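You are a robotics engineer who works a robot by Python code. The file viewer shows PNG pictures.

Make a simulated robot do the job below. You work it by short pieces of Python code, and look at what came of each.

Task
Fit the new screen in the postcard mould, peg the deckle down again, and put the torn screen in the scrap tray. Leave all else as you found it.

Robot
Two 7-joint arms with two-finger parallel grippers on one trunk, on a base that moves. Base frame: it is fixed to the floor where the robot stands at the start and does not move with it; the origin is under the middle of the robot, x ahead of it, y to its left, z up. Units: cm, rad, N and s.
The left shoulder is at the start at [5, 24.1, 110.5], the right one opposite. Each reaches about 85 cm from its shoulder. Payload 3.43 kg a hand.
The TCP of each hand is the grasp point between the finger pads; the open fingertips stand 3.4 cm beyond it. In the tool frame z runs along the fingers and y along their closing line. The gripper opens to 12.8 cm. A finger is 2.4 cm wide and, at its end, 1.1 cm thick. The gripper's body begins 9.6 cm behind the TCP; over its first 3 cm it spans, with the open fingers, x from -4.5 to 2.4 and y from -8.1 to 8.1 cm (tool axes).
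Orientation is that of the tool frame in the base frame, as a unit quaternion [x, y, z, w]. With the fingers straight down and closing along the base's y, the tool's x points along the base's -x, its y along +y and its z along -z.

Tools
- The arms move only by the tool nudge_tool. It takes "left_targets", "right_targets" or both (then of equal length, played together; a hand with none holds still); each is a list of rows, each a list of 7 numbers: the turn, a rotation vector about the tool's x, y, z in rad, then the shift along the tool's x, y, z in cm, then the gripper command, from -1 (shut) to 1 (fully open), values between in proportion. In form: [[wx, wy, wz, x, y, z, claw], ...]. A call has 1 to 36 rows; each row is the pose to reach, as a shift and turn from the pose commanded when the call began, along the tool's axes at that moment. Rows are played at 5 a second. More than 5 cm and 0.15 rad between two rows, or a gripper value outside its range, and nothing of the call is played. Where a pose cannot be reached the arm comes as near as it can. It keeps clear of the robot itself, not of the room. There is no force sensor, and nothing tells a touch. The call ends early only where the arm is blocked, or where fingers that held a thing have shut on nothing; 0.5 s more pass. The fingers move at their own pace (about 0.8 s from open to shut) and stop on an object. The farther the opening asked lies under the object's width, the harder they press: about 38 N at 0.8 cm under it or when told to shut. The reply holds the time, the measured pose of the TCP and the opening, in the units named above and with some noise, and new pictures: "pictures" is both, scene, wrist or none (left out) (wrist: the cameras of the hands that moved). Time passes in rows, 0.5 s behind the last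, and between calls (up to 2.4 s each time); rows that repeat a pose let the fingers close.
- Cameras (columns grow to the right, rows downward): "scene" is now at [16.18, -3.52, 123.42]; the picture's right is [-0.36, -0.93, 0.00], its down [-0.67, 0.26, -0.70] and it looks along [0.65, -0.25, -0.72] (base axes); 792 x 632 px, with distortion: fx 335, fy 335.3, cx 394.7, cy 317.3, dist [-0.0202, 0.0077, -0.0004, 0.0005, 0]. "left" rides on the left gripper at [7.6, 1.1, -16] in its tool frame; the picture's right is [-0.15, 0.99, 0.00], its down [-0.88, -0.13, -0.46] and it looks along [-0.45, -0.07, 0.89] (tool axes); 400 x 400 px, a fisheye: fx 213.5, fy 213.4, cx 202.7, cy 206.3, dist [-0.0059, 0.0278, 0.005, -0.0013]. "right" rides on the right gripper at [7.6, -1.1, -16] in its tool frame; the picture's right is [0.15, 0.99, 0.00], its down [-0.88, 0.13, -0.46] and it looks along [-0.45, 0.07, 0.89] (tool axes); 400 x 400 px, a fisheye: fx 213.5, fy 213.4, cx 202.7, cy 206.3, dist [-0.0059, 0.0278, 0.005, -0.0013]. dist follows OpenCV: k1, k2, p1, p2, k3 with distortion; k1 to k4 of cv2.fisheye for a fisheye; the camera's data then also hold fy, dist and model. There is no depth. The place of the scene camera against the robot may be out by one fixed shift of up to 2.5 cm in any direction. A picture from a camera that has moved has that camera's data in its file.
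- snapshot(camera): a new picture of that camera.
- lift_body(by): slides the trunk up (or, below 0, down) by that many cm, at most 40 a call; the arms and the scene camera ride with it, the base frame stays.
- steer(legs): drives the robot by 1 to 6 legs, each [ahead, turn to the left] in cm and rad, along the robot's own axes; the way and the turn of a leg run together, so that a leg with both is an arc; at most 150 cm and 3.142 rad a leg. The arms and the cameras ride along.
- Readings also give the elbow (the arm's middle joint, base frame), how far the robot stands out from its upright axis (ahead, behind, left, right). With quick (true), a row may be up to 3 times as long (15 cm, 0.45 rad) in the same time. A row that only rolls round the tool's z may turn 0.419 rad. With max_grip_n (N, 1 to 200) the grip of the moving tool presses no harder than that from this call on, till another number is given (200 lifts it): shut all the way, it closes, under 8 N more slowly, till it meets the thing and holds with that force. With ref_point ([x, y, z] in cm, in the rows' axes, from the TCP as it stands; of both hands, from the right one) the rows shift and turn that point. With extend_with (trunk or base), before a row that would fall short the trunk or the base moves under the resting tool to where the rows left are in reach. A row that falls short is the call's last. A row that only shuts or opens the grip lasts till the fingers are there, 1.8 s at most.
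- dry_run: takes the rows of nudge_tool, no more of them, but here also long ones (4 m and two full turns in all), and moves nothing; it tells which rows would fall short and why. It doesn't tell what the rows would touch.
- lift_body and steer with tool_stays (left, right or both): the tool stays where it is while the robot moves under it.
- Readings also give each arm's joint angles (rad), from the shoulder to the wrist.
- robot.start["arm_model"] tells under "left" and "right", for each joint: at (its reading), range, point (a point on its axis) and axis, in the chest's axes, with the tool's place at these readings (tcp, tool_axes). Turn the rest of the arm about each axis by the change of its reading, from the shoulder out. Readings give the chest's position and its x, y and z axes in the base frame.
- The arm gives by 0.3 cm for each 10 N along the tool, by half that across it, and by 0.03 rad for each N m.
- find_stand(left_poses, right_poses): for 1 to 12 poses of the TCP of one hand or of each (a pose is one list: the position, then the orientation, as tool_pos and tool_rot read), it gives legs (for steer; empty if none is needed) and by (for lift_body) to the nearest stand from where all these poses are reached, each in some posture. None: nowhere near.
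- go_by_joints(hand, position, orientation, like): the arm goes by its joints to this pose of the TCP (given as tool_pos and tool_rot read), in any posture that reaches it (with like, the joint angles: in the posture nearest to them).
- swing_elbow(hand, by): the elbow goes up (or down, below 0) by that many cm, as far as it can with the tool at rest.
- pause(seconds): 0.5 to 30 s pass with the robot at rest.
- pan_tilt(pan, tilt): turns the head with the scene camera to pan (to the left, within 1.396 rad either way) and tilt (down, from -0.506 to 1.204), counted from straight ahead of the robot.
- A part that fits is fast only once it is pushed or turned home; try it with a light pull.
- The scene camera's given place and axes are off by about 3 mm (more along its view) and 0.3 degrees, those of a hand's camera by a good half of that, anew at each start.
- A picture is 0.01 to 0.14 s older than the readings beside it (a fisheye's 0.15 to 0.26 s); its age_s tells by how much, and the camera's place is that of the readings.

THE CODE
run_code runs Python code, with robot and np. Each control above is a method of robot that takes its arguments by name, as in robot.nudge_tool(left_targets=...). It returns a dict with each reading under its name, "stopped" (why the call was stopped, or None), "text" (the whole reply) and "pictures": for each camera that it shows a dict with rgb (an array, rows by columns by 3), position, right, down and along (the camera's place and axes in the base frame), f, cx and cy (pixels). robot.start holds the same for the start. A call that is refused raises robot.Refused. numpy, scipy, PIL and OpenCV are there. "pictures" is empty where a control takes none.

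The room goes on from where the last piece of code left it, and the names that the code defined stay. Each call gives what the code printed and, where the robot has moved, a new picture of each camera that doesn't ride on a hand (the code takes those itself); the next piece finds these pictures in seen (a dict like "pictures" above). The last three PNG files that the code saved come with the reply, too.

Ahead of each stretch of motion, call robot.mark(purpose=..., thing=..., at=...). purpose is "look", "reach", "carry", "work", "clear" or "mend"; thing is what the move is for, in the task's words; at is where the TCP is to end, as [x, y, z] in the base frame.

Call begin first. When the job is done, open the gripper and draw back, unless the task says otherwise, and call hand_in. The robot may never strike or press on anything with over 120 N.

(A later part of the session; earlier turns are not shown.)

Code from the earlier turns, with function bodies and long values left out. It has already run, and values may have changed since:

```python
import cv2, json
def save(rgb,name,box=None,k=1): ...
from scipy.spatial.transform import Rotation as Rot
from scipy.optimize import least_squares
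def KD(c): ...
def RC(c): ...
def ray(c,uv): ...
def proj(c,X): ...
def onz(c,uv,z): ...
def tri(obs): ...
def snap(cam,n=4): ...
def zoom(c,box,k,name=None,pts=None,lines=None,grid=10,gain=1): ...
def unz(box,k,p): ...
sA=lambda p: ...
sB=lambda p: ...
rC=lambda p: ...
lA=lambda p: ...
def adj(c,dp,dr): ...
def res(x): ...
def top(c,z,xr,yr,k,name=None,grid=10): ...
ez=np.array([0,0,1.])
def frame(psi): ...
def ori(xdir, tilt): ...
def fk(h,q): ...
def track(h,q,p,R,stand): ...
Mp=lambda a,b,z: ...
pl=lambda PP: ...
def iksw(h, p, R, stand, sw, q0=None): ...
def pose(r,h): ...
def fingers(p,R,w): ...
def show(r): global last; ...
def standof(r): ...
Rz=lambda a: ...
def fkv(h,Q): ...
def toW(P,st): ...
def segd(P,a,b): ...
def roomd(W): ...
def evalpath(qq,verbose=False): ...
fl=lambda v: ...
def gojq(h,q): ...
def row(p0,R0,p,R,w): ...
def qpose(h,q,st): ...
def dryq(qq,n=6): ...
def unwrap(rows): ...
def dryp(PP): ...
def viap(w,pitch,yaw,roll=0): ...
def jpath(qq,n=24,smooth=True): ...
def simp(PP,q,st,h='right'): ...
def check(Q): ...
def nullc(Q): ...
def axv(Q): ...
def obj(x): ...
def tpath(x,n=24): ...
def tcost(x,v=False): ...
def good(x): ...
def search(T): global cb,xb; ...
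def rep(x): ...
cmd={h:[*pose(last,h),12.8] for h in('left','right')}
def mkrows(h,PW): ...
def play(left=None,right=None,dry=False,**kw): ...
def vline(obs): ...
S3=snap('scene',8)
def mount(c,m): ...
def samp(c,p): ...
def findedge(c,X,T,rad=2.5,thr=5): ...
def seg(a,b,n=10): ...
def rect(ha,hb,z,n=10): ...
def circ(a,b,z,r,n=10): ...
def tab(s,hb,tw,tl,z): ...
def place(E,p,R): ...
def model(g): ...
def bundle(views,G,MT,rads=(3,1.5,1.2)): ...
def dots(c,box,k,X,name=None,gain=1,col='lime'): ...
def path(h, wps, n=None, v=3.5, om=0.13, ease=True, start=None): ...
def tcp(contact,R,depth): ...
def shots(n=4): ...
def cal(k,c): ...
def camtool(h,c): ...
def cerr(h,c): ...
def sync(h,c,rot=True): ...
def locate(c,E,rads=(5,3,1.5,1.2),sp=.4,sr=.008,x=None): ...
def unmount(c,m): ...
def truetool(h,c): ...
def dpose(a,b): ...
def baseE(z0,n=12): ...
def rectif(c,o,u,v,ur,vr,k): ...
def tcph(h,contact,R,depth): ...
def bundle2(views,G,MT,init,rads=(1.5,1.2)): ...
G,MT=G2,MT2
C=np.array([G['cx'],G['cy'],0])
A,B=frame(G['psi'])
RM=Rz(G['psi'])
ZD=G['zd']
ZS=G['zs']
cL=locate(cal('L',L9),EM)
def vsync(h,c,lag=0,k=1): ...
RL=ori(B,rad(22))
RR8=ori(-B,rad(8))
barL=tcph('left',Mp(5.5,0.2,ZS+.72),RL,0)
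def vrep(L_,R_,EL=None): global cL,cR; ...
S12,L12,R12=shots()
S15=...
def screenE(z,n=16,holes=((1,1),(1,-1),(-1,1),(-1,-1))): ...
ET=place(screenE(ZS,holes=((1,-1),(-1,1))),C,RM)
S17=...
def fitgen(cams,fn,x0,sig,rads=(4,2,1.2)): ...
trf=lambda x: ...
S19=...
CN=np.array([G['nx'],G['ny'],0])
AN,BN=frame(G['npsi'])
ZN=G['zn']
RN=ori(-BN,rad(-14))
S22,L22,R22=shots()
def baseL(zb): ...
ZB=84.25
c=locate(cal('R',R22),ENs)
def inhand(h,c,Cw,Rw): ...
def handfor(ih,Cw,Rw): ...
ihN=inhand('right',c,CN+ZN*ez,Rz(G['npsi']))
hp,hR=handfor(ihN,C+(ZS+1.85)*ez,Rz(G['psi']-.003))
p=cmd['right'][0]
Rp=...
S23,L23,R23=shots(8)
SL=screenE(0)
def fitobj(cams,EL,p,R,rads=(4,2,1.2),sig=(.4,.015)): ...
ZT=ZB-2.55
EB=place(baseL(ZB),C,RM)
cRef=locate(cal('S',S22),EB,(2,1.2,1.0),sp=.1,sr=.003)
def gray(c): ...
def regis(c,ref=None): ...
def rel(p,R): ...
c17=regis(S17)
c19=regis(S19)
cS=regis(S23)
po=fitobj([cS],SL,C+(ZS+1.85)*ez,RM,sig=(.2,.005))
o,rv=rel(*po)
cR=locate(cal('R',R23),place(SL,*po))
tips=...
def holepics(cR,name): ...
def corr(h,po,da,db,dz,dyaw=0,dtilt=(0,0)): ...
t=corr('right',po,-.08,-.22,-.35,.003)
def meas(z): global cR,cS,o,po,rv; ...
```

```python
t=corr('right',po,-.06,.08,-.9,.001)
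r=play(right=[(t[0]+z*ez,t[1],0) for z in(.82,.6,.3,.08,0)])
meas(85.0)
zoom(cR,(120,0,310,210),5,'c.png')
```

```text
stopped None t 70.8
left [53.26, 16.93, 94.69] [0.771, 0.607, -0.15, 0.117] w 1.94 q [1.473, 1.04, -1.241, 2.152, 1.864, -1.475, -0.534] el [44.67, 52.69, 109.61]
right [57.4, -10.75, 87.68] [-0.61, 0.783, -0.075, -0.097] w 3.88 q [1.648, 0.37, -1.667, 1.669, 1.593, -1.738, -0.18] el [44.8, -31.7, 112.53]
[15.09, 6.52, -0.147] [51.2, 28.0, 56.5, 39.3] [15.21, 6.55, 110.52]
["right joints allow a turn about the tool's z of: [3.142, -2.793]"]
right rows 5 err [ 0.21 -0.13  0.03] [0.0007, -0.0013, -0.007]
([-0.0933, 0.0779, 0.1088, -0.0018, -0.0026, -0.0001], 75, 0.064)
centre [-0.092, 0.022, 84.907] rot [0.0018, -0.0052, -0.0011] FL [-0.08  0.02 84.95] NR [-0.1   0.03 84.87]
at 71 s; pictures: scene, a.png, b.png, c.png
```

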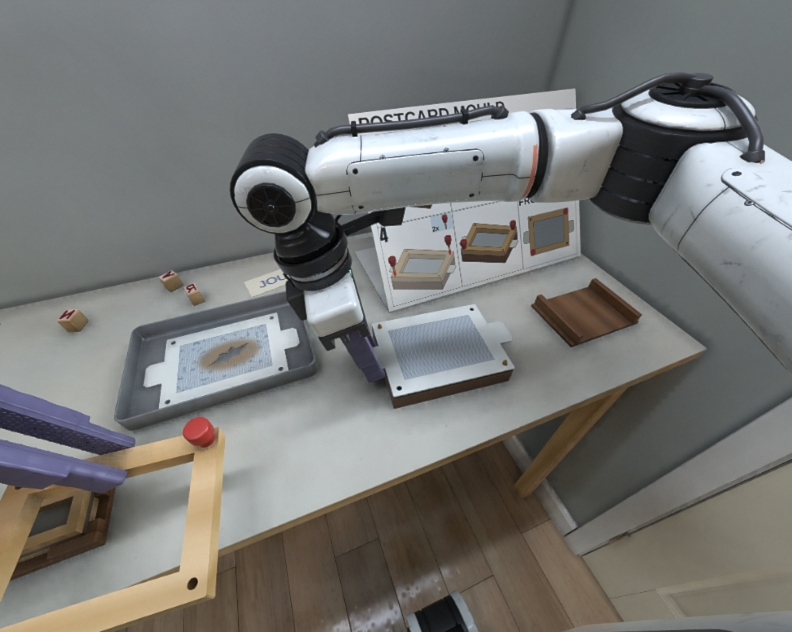

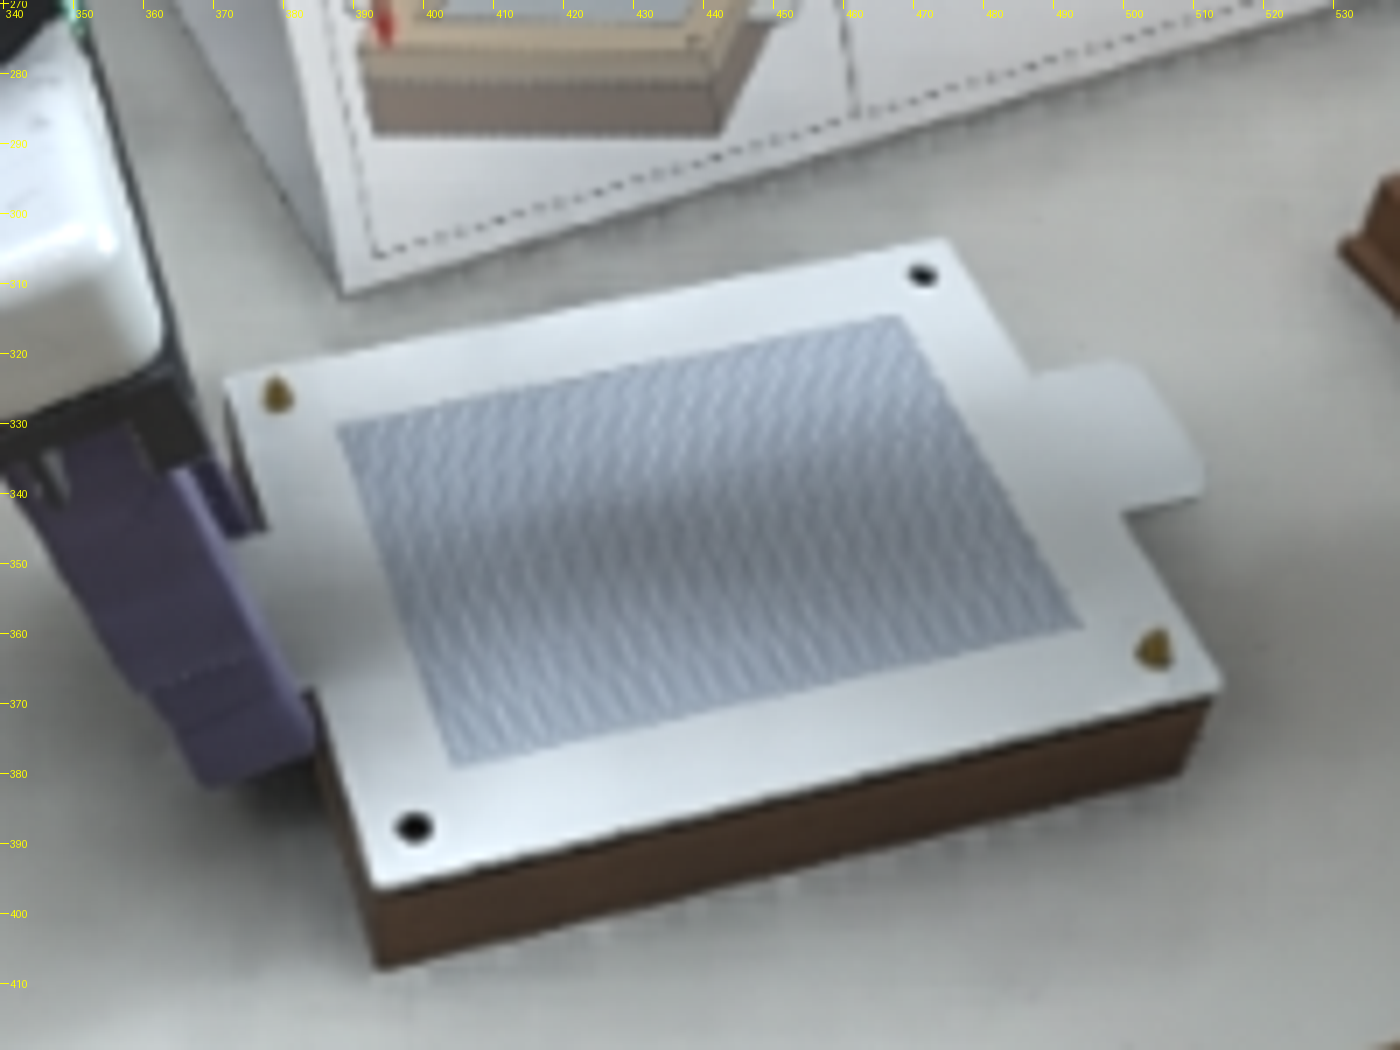

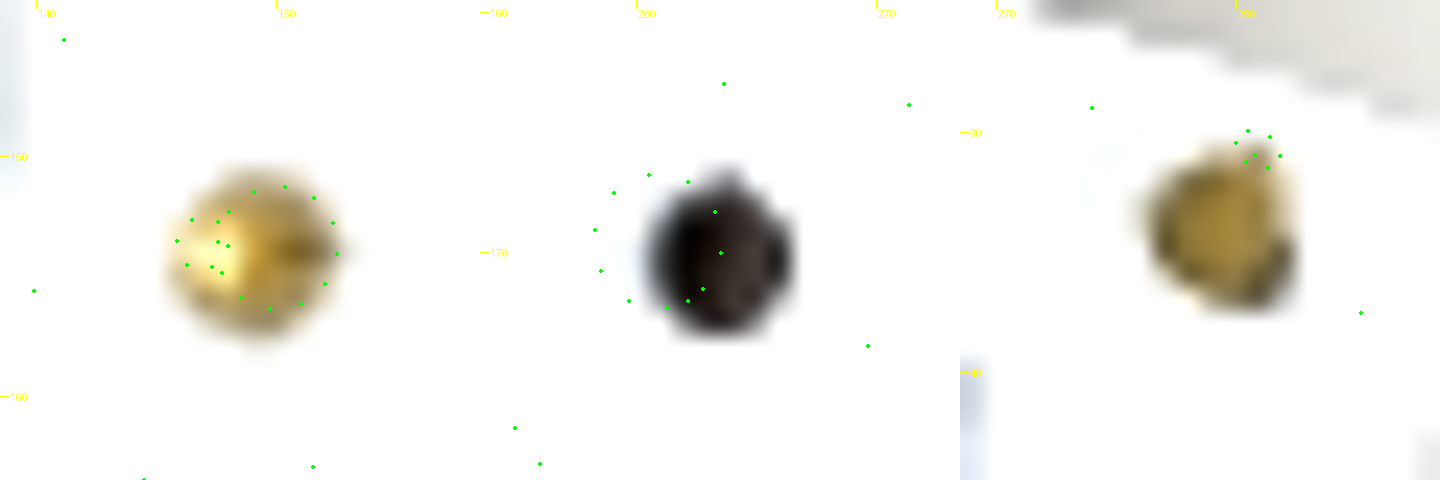

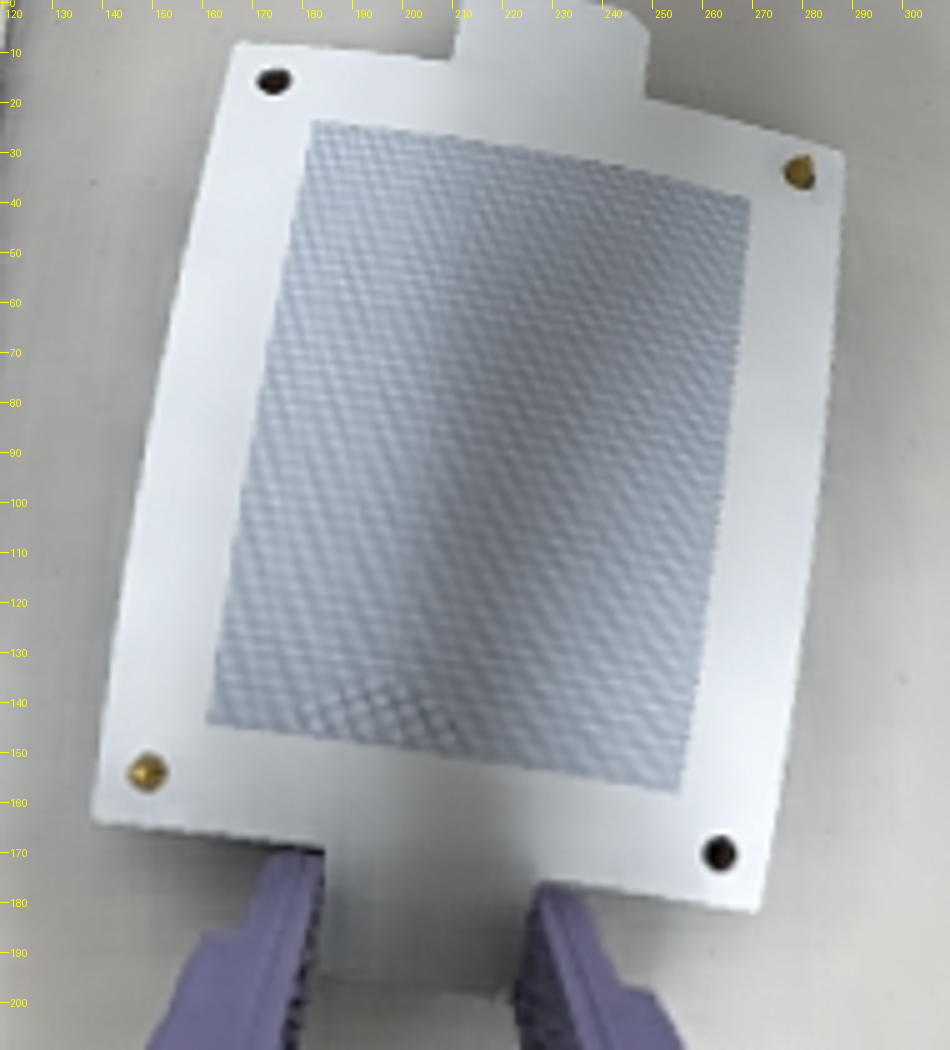

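```python
t=corr('right',po,.04,.03,-.4)
r=play(right=[(t[0]+.22*ez,t[1],0),(t[0]+.05*ez,t[1],0),t])
waitR=tcph('right',Mp(4.0,-11.5,91),RR8,0)
robot.mark(purpose='clear',thing='new screen',at=fl(waitR))
Rp=[(t[0],t[1],5.8),(t[0]+.5*ez+.4*B,t[1],5.8),(t[0]+2.3*ez+.6*B,t[1],5.8)]
Rp+=path('right',[(t[0]+6*ez-1*B,t[1],5.5),(waitR,RR8,4.2)],start=Rp[-1],n=9)
r=play(right=Rp)
S24,L24,R24=shots(8);cS=regis(S24);print(cS['fit'])
po=fitobj([cS],screenE(0,holes=((1,-1),(-1,1))),C+ZS*ez,RM,sig=(.2,.005));o,rv=rel(*po)
dots(cS,(340,270,540,420),7,np.vstack([ET,EB[-28:]])[:,:3],'a.png',1.1);cS24=cS
zoom(R24,(100,130,340,270),6,'b.png');zoom(L24,(20,40,330,270),4,'c.png',gain=1.3)
```

```text
stopped None t 71.6
left [53.26, 16.93, 94.69] [0.771, 0.607, -0.15, 0.117] w 1.94 q [1.473, 1.04, -1.241, 2.152, 1.864, -1.475, -0.534] el [44.67, 52.69, 109.61]
right [57.34, -10.72, 87.38] [-0.61, 0.783, -0.075, -0.097] w 3.88 q [1.641, 0.368, -1.67, 1.665, 1.587, -1.733, -0.182] el [44.5, -31.42, 112.56]
[15.09, 6.52, -0.147] [51.2, 28.0, 56.5, 39.3] [15.21, 6.55, 110.52]
["right joints allow a turn about the tool's z of: [3.142, -2.793]"]
right rows 3 err [ 0.1  -0.12  0.13] [0.0007, -0.0013, -0.007]
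stopped None t 74.8
left [53.25, 16.93, 94.69] [0.771, 0.607, -0.15, 0.117] w 1.94 q [1.475, 1.04, -1.239, 2.15, 1.868, -1.477, -0.532] el [44.46, 52.57, 109.4]
right [55.75, -33.65, 94.85] [-0.615, 0.785, 0.044, 0.055] w 4.27 q [1.712, 1.134, -1.513, 1.693, 1.766, -1.662, -0.892] el [27.15, -47.15, 112.36]
[15.09, 6.52, -0.147] [52.5, 28.0, 56.4, 57.6] [15.24, 6.54, 110.34]
["right joints allow a turn about the tool's z of: [3.84, -2.094]"]
right rows 12 err [ 0.04 -0.03  0.29] [0.0017, 0.0011, 0.0019]
([-0.0748, 0.0321, 0.034, -0.0008, -0.0018, -0.0002], 121, 0.057)
centre [-0.006, 0.03, 84.526] rot [0.0008, -0.0034, 0.0055] FL [-0.05  0.06 84.55] NR [ 0.04 -0.   84.5 ]
at 75 s; pictures: scene, a.png, b.png, c.png
```

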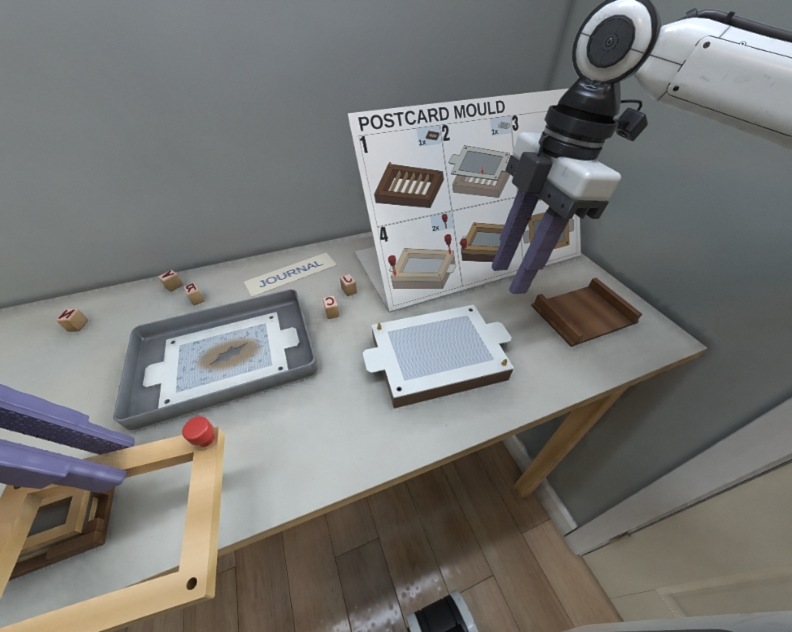

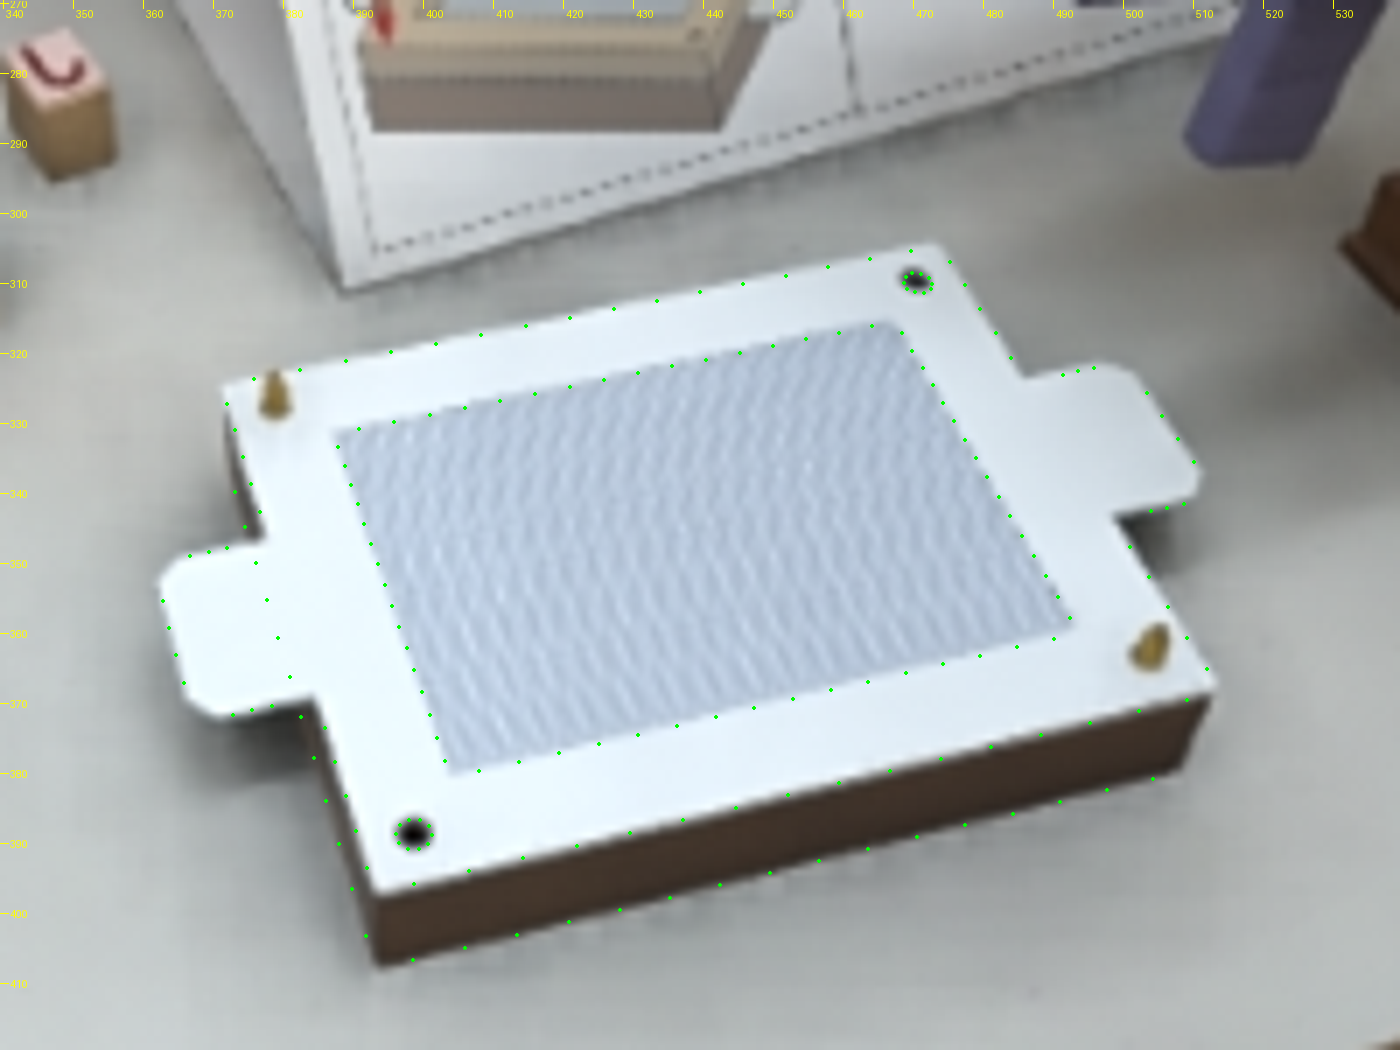

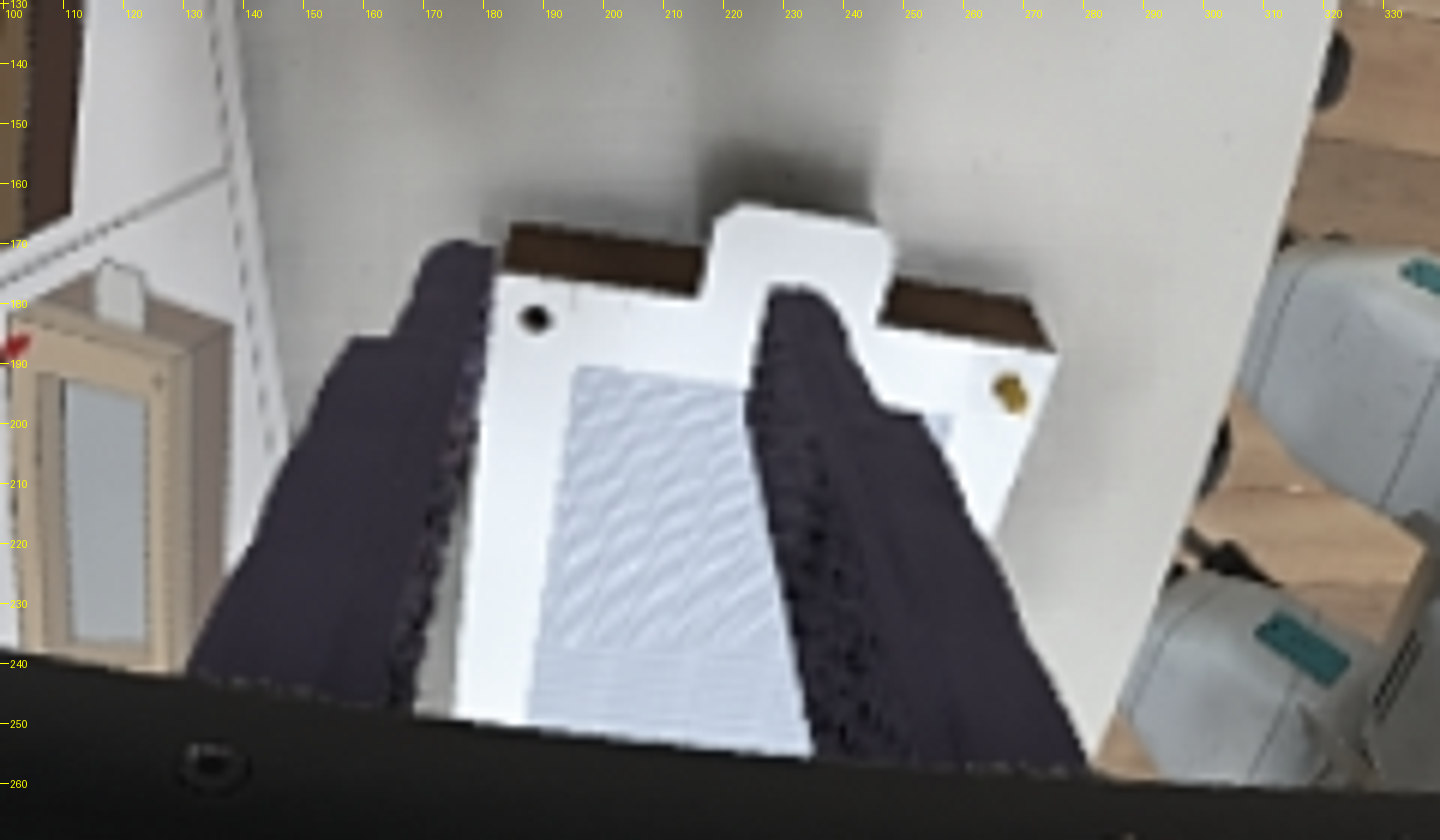

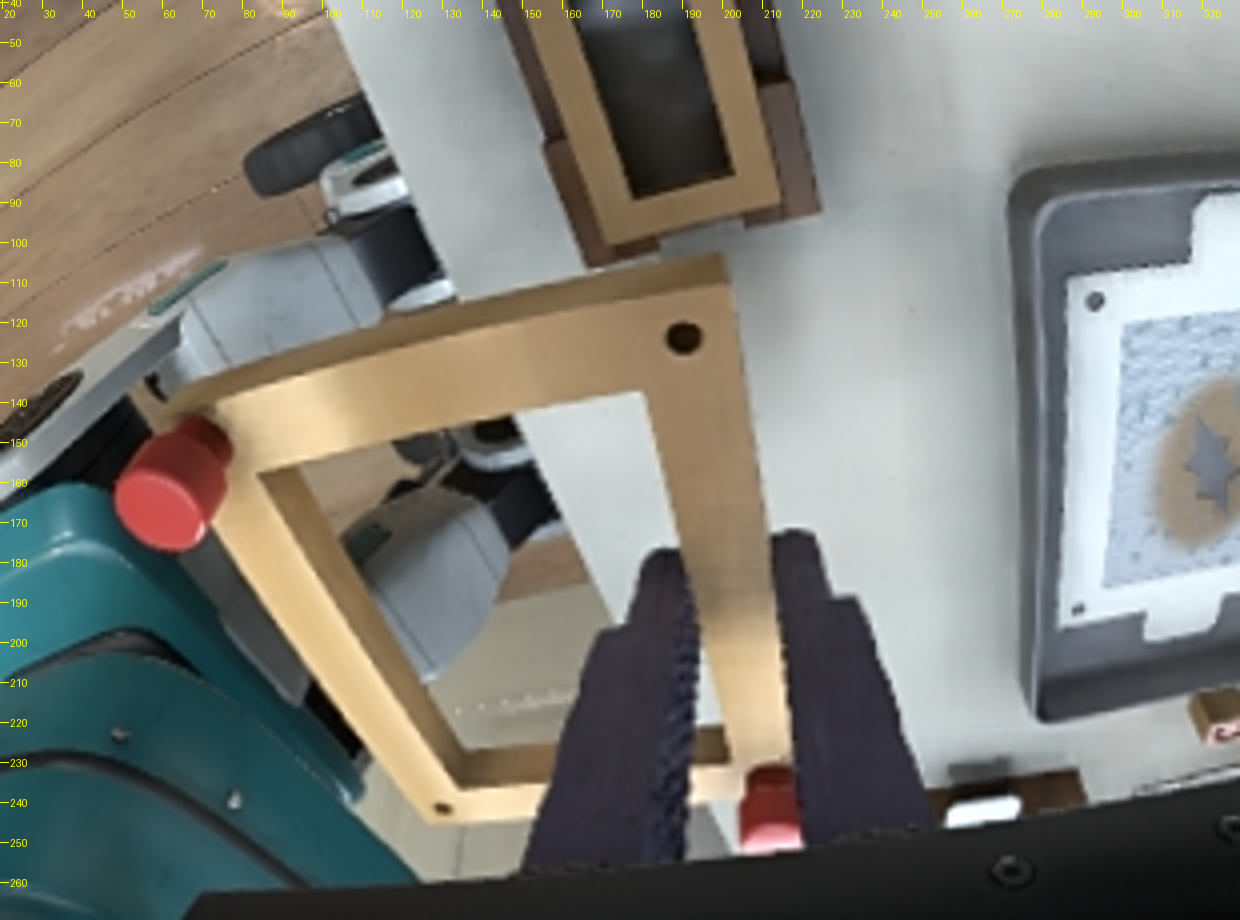

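```python
hov=barL+2.7*ez
robot.mark(purpose='carry',thing='deckle with its pegs',at=fl(barL+.3*ez))
Lp=path('left',[(barL+5.0*ez+10*B-1.5*A,RL,0),(barL+4.6*ez+2*B,RL,0),(hov+.8*ez,RL,0)],v=3.8)+[(hov+z*ez,RL,0) for z in(.35,.07,0)]
r=play(left=Lp)
DL=np.vstack([rect(6.51,8.5,0,16),rect(4.493,6.485,0,14),circ(5.5,7.49,0,.32),circ(-5.5,-7.49,0,.32)])
ESB=np.vstack([ET,EB[-28:],place(seg((-6.5,-8.49,ZT),(6.5,-8.49,ZT),12),C,RM)])
def measD(z):
    global po,o,rv,cS,cR,cL,SS,LL,RRr
    SS,LL,RRr=shots(8);cS=regis(SS,cS24);print(cS['fit'])
    po=fitobj([cS],DL,C+z*ez,RM,sig=(.2,.005));o,rv=rel(*po)
    dots(cS,(340,250,540,420),7,place(DL,*po)[:,:3],'a.png',1.1)
    zoom(LL,(30,70,250,270),6,'b.png',gain=1.5);zoom(RRr,(140,140,320,270),8,'c.png')
print('deckle seated before:');c9=regis(S3,cS24);print(c9['fit']);rel(*fitobj([c9],DL,C+ZD*ez,RM,sig=(.2,.005)))
c9=regis(S12,cS24);rel(*fitobj([c9],DL,C+ZD*ez,RM,sig=(.2,.005)))
c9=regis(S15,cS24);rel(*fitobj([c9],DL,C+(ZD+1.5)*ez,RM,sig=(.2,.005)))
measD(ZD+2.9)
```

```text
stopped None t 78.5
left [60.35, -21.05, 91.23] [0.771, 0.608, -0.15, 0.117] w 1.94 q [1.546, -0.265, -1.408, 0.853, 1.646, -1.356, -0.562] el [51.14, 15.29, 110.04]
right [55.77, -33.61, 94.81] [-0.614, 0.786, 0.042, 0.054] w 4.27 q [1.71, 1.134, -1.515, 1.696, 1.761, -1.658, -0.888] el [27.55, -47.13, 113.05]
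[15.09, 6.52, -0.147] [55.8, 28.0, 30.3, 57.6] [15.23, 6.61, 110.54]
["left joints allow a turn about the tool's z of: [2.443, -3.491]"]
left rows 16 err [-0.08 -0.18  0.13] [0.0017, 0.0016, 0.0078]
deckle seated before:
([0.0017, -0.0044, -0.003, 0.0001, 0.0002, 0.0005], 131, 0.031)
centre [-0.017, 0.053, 86.027] rot [0.0006, -0.0014, 0.0055] FL [-0.06  0.08 86.04] NR [ 0.02  0.02 86.02]
centre [-0.119, 0.034, 86.039] rot [0.0008, -0.0007, 0.0037] FL [-0.15  0.05 86.05] NR [-0.09  0.01 86.03]
centre [-0.061, -0.042, 87.488] rot [-0.0015, -0.0039, 0.0075] FL [-0.12 -0.   87.5 ] NR [-0.01 -0.08 87.48]
([-0.0165, 0.1077, 0.1029, -0.0016, -0.0006, -0.0007], 126, 0.07)
centre [-0.139, 0.007, 88.54] rot [-0.0044, -0.0139, 0.0097] FL [-0.21  0.06 88.58] NR [-0.07 -0.05 88.5 ]
at 78 s; pictures: scene, a.png, b.png, c.png
```

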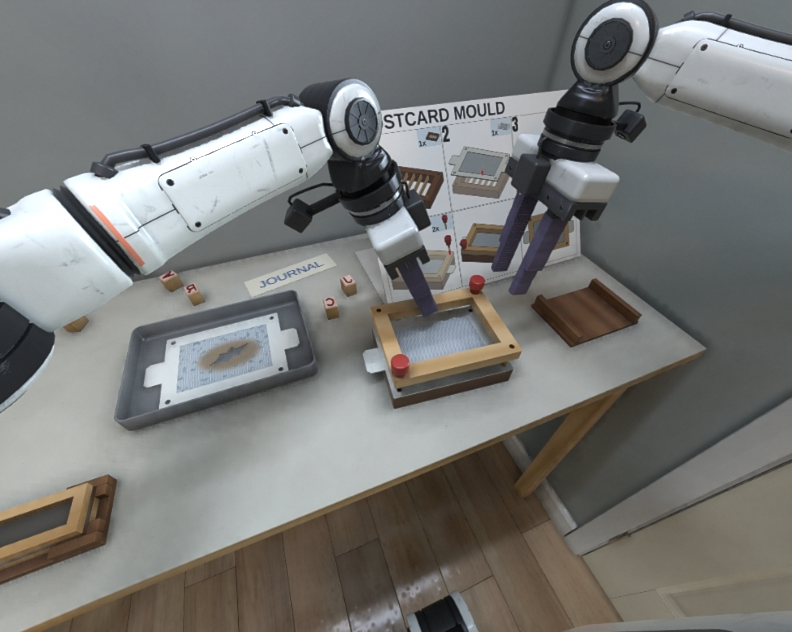

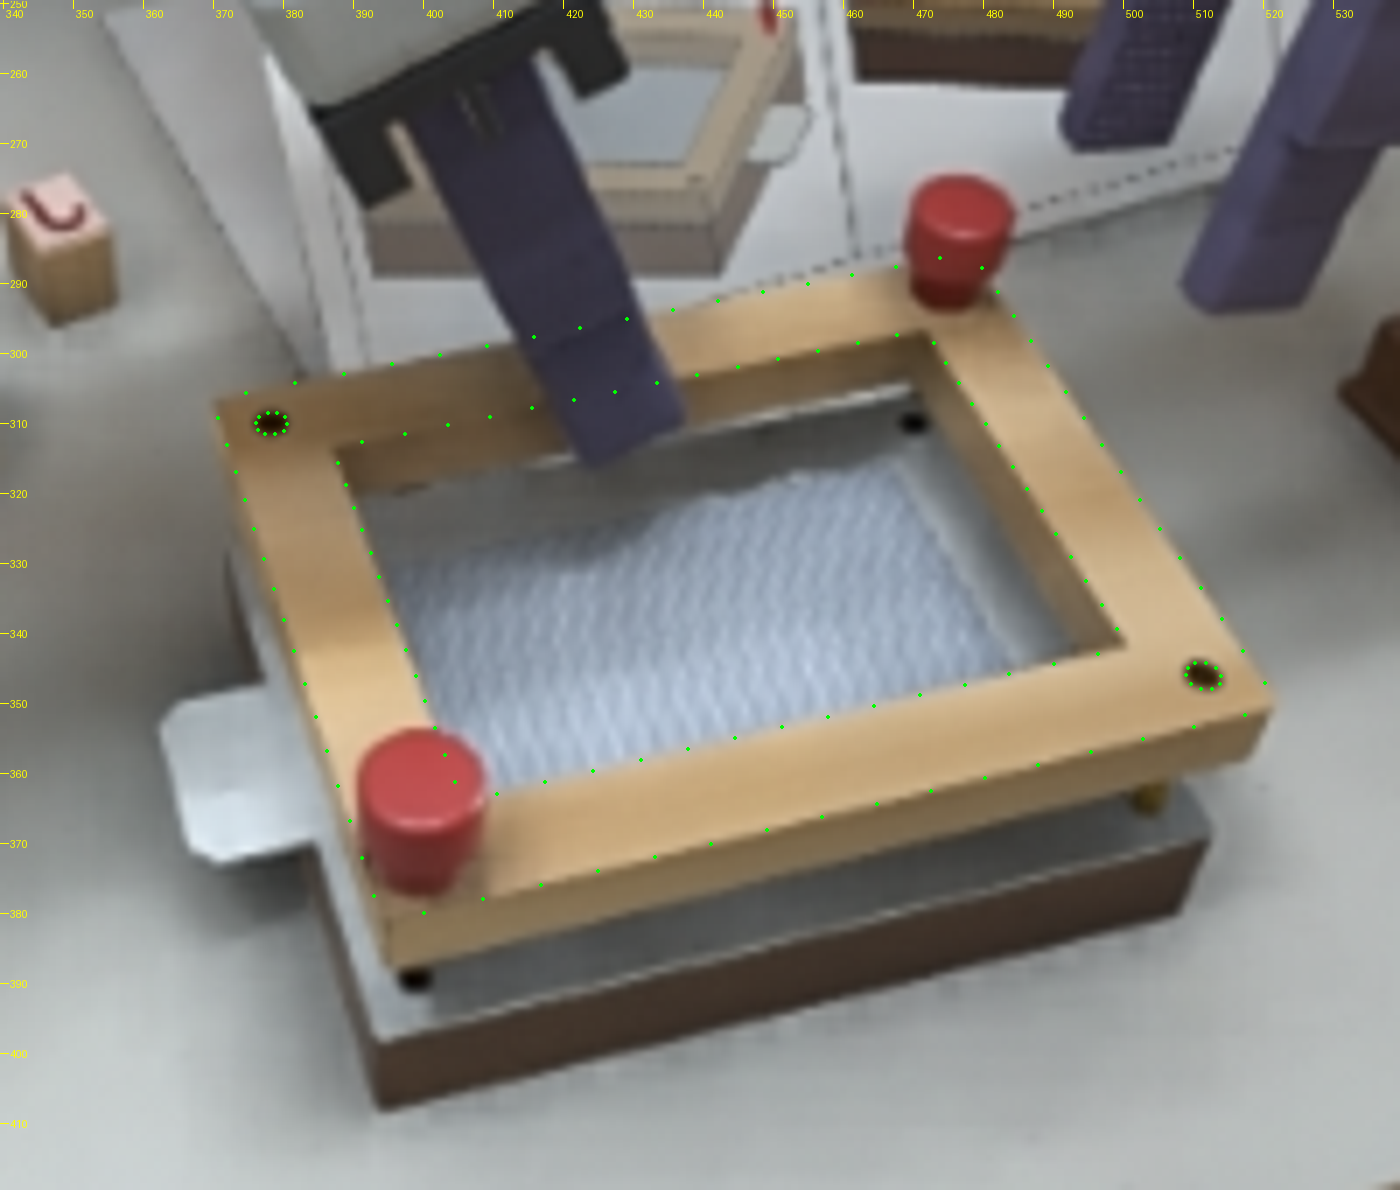

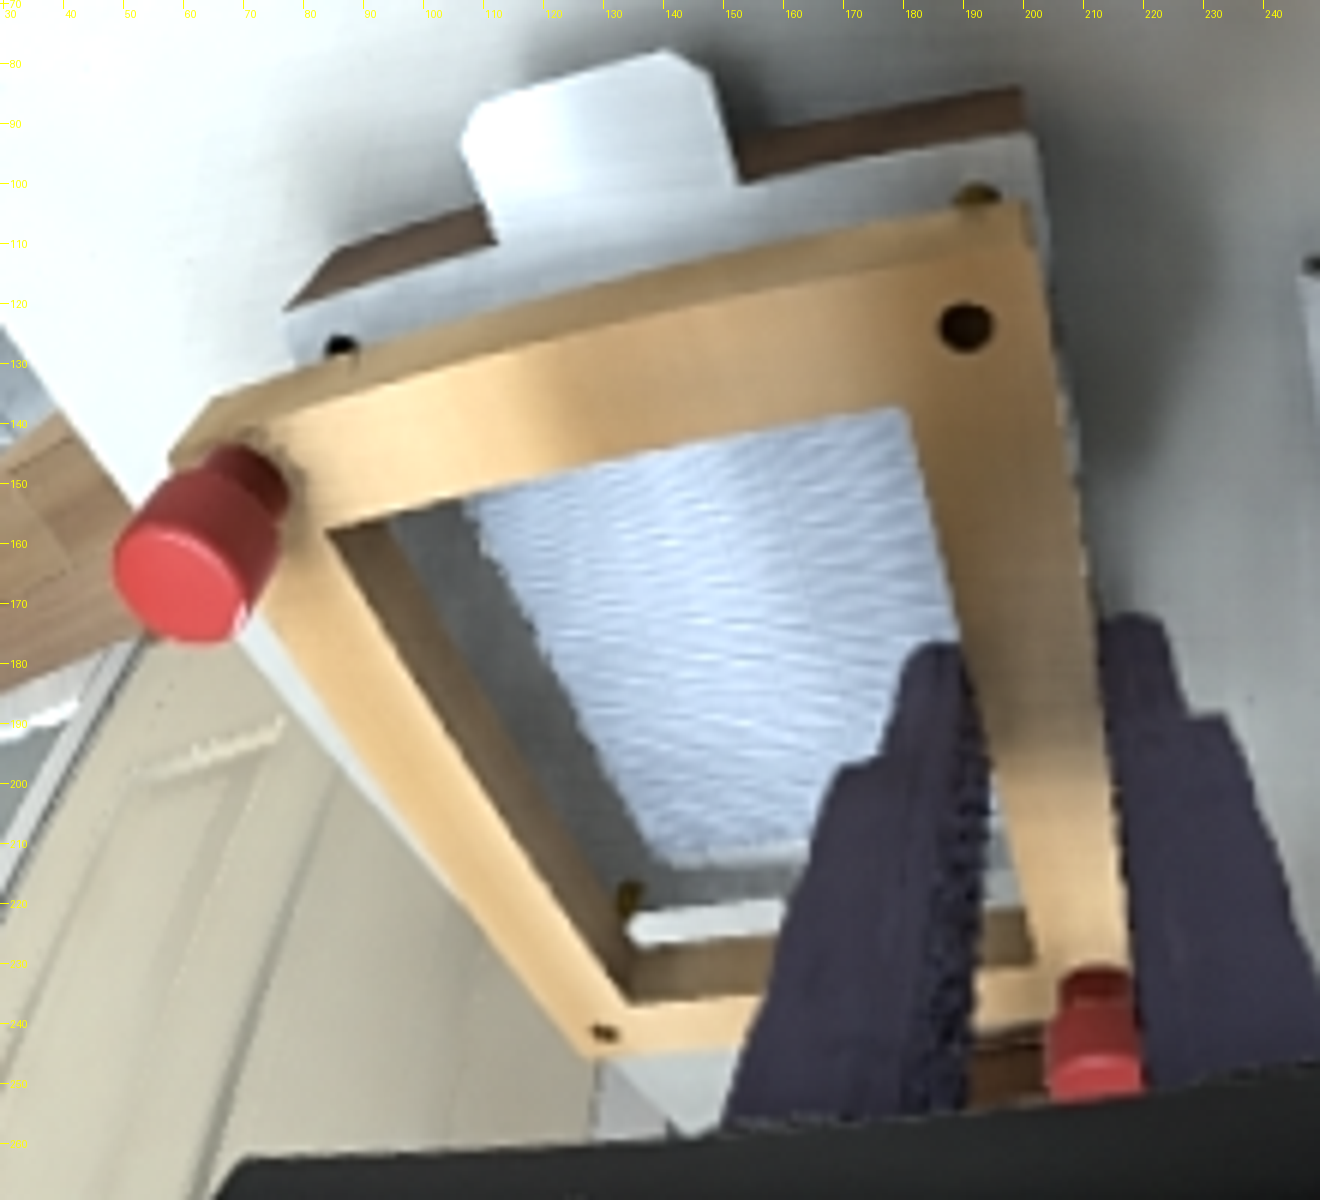

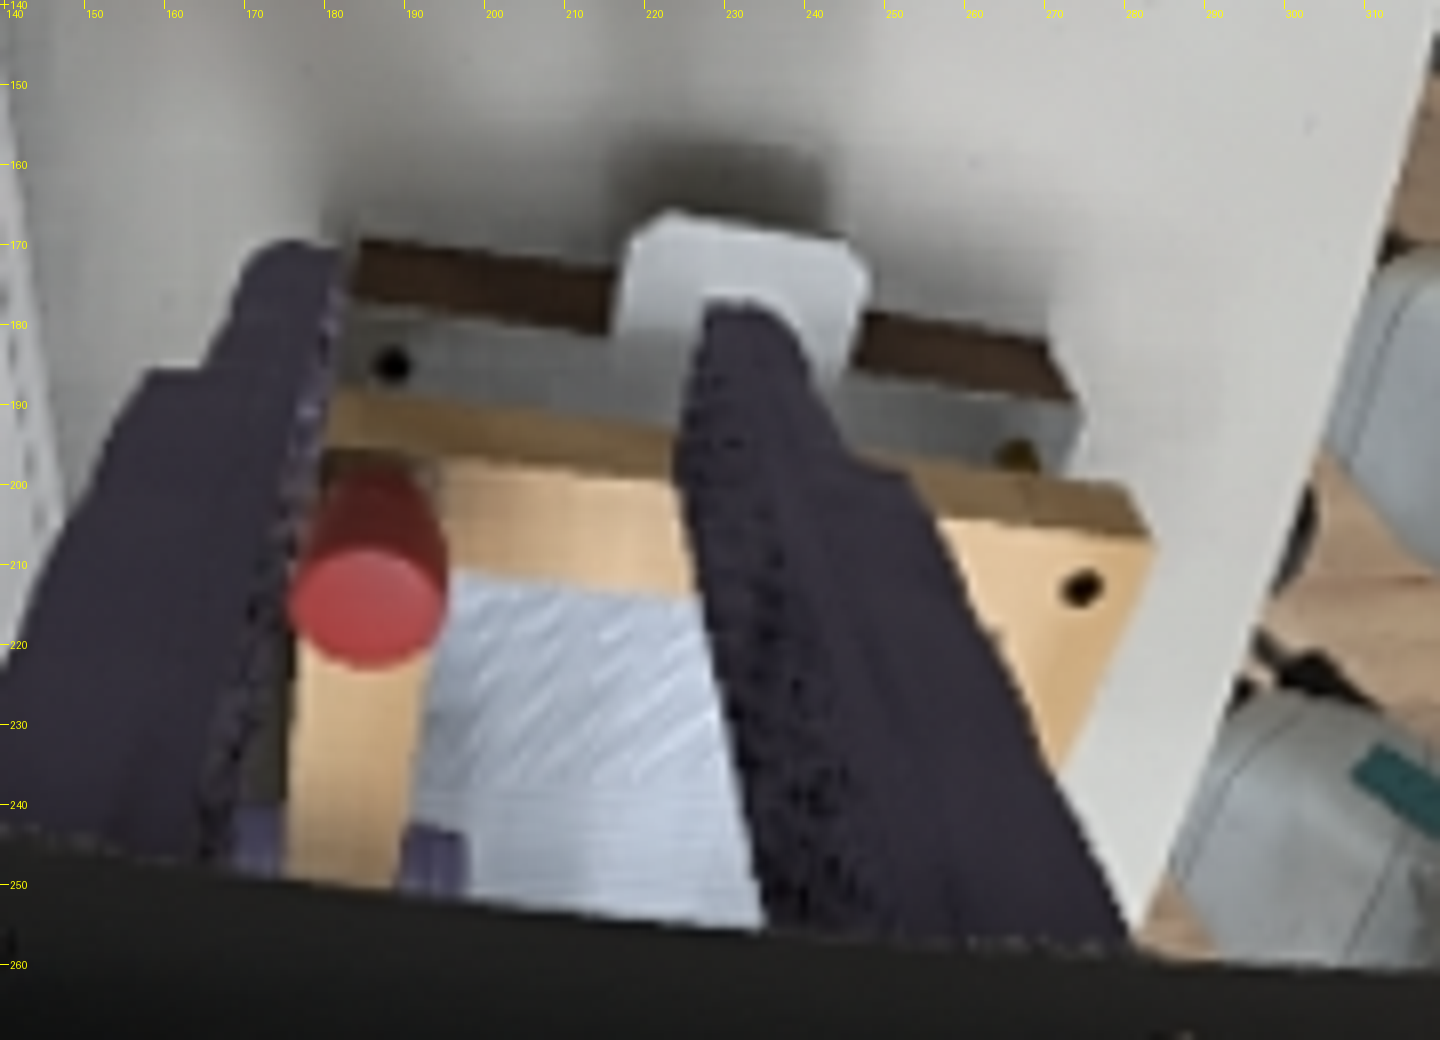

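```python
def joint(po,rads=(2,1.2,1.0)):
    cams=[locate(cal('L',LL),place(DL,*po)),locate(cal('R',RRr),np.vstack([place(DL,*po),ESB])),cS]
    st_L=place(np.vstack([tab(1,8.5,2.02,10.9,ZS),seg((2.2,8.5,ZS-.08),(6.4,8.5,ZS-.08),8),seg((-2.2,8.5,ZS-.08),(-6.4,8.5,ZS-.08),8),circ(-5.5,7.49,ZS,.32),seg((1.8,8.49,ZT),(6.4,8.49,ZT),8),seg((-3.5,8.49,ZT),(-6.4,8.49,ZT),5),seg((-6.5,8.49,ZT),(-6.5,8.49,ZB),5),seg((6.5,8.49,ZT),(6.5,8.49,ZB),5),seg((-4.5,-8.5,ZS),(-2.2,-8.5,ZS),4)]),C,RM)
    st_R=place(np.vstack([tab(-1,8.5,2.02,10.9,ZS),seg((2.2,-8.5,ZS-.08),(6.4,-8.5,ZS-.08),8),seg((-2.2,-8.5,ZS-.08),(-6.4,-8.5,ZS-.08),8),circ(5.5,-7.49,ZS,.32),seg((2.2,-8.49,ZT),(6.4,-8.49,ZT),8),seg((-3,-8.49,ZT),(-6.4,-8.49,ZT),5),seg((-6.5,-8.49,ZT),(-6.5,-8.49,ZB),5),seg((6.5,-8.49,ZT),(6.5,-8.49,ZB),5)]),C,RM)
    sts=[st_L,st_R,EB[-28:]];x=np.zeros(18)
    def un(x):
        p=(po[0]+x[:3],Rot.from_rotvec(x[3:6])*po[1]);D=place(DL,*p)
        return p,[adj(cams[0],x[6:9],x[9:12]),adj(cams[1],x[12:15],x[15:18]),cams[2]],[np.vstack([D,s]) for s in sts]
    sig=np.repeat([.3,.01,.3,.008,.3,.008],3)
    for rd in rads:
        p,cc,Es=un(x);ms=[findedge(c,e[:,:3],e[:,3:],rd) for c,e in zip(cc,Es)]
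        def f(x):
            p,cc,Es=un(x);r=[]
            for c,e_,(q,n,ok) in zip(cc,Es,ms):
                e=((proj(c,e_[ok,:3])-q[ok])*n[ok]).sum(1)/max(.3,rd/4);r.append(np.sign(e)*np.sqrt(np.log1p(e*e)))
            return np.r_[np.concatenate(r),x/sig]
        x=least_squares(f,x,x_scale=sig).x
    p,cc,Es=un(x);dots(cc[0],(30,70,250,270),6,Es[0][:,:3],'b.png',1.5);dots(cc[1],(140,140,320,270),8,Es[1][:,:3],'c.png');return p
pj=joint(po);o,rv=rel(*pj)
```

```text
centre [-0.149, 0.003, 88.55] rot [-0.0049, -0.0143, 0.0084] FL [-0.21  0.05 88.59] NR [-0.09 -0.04 88.51]
at 78 s; pictures: b.png, c.png
```

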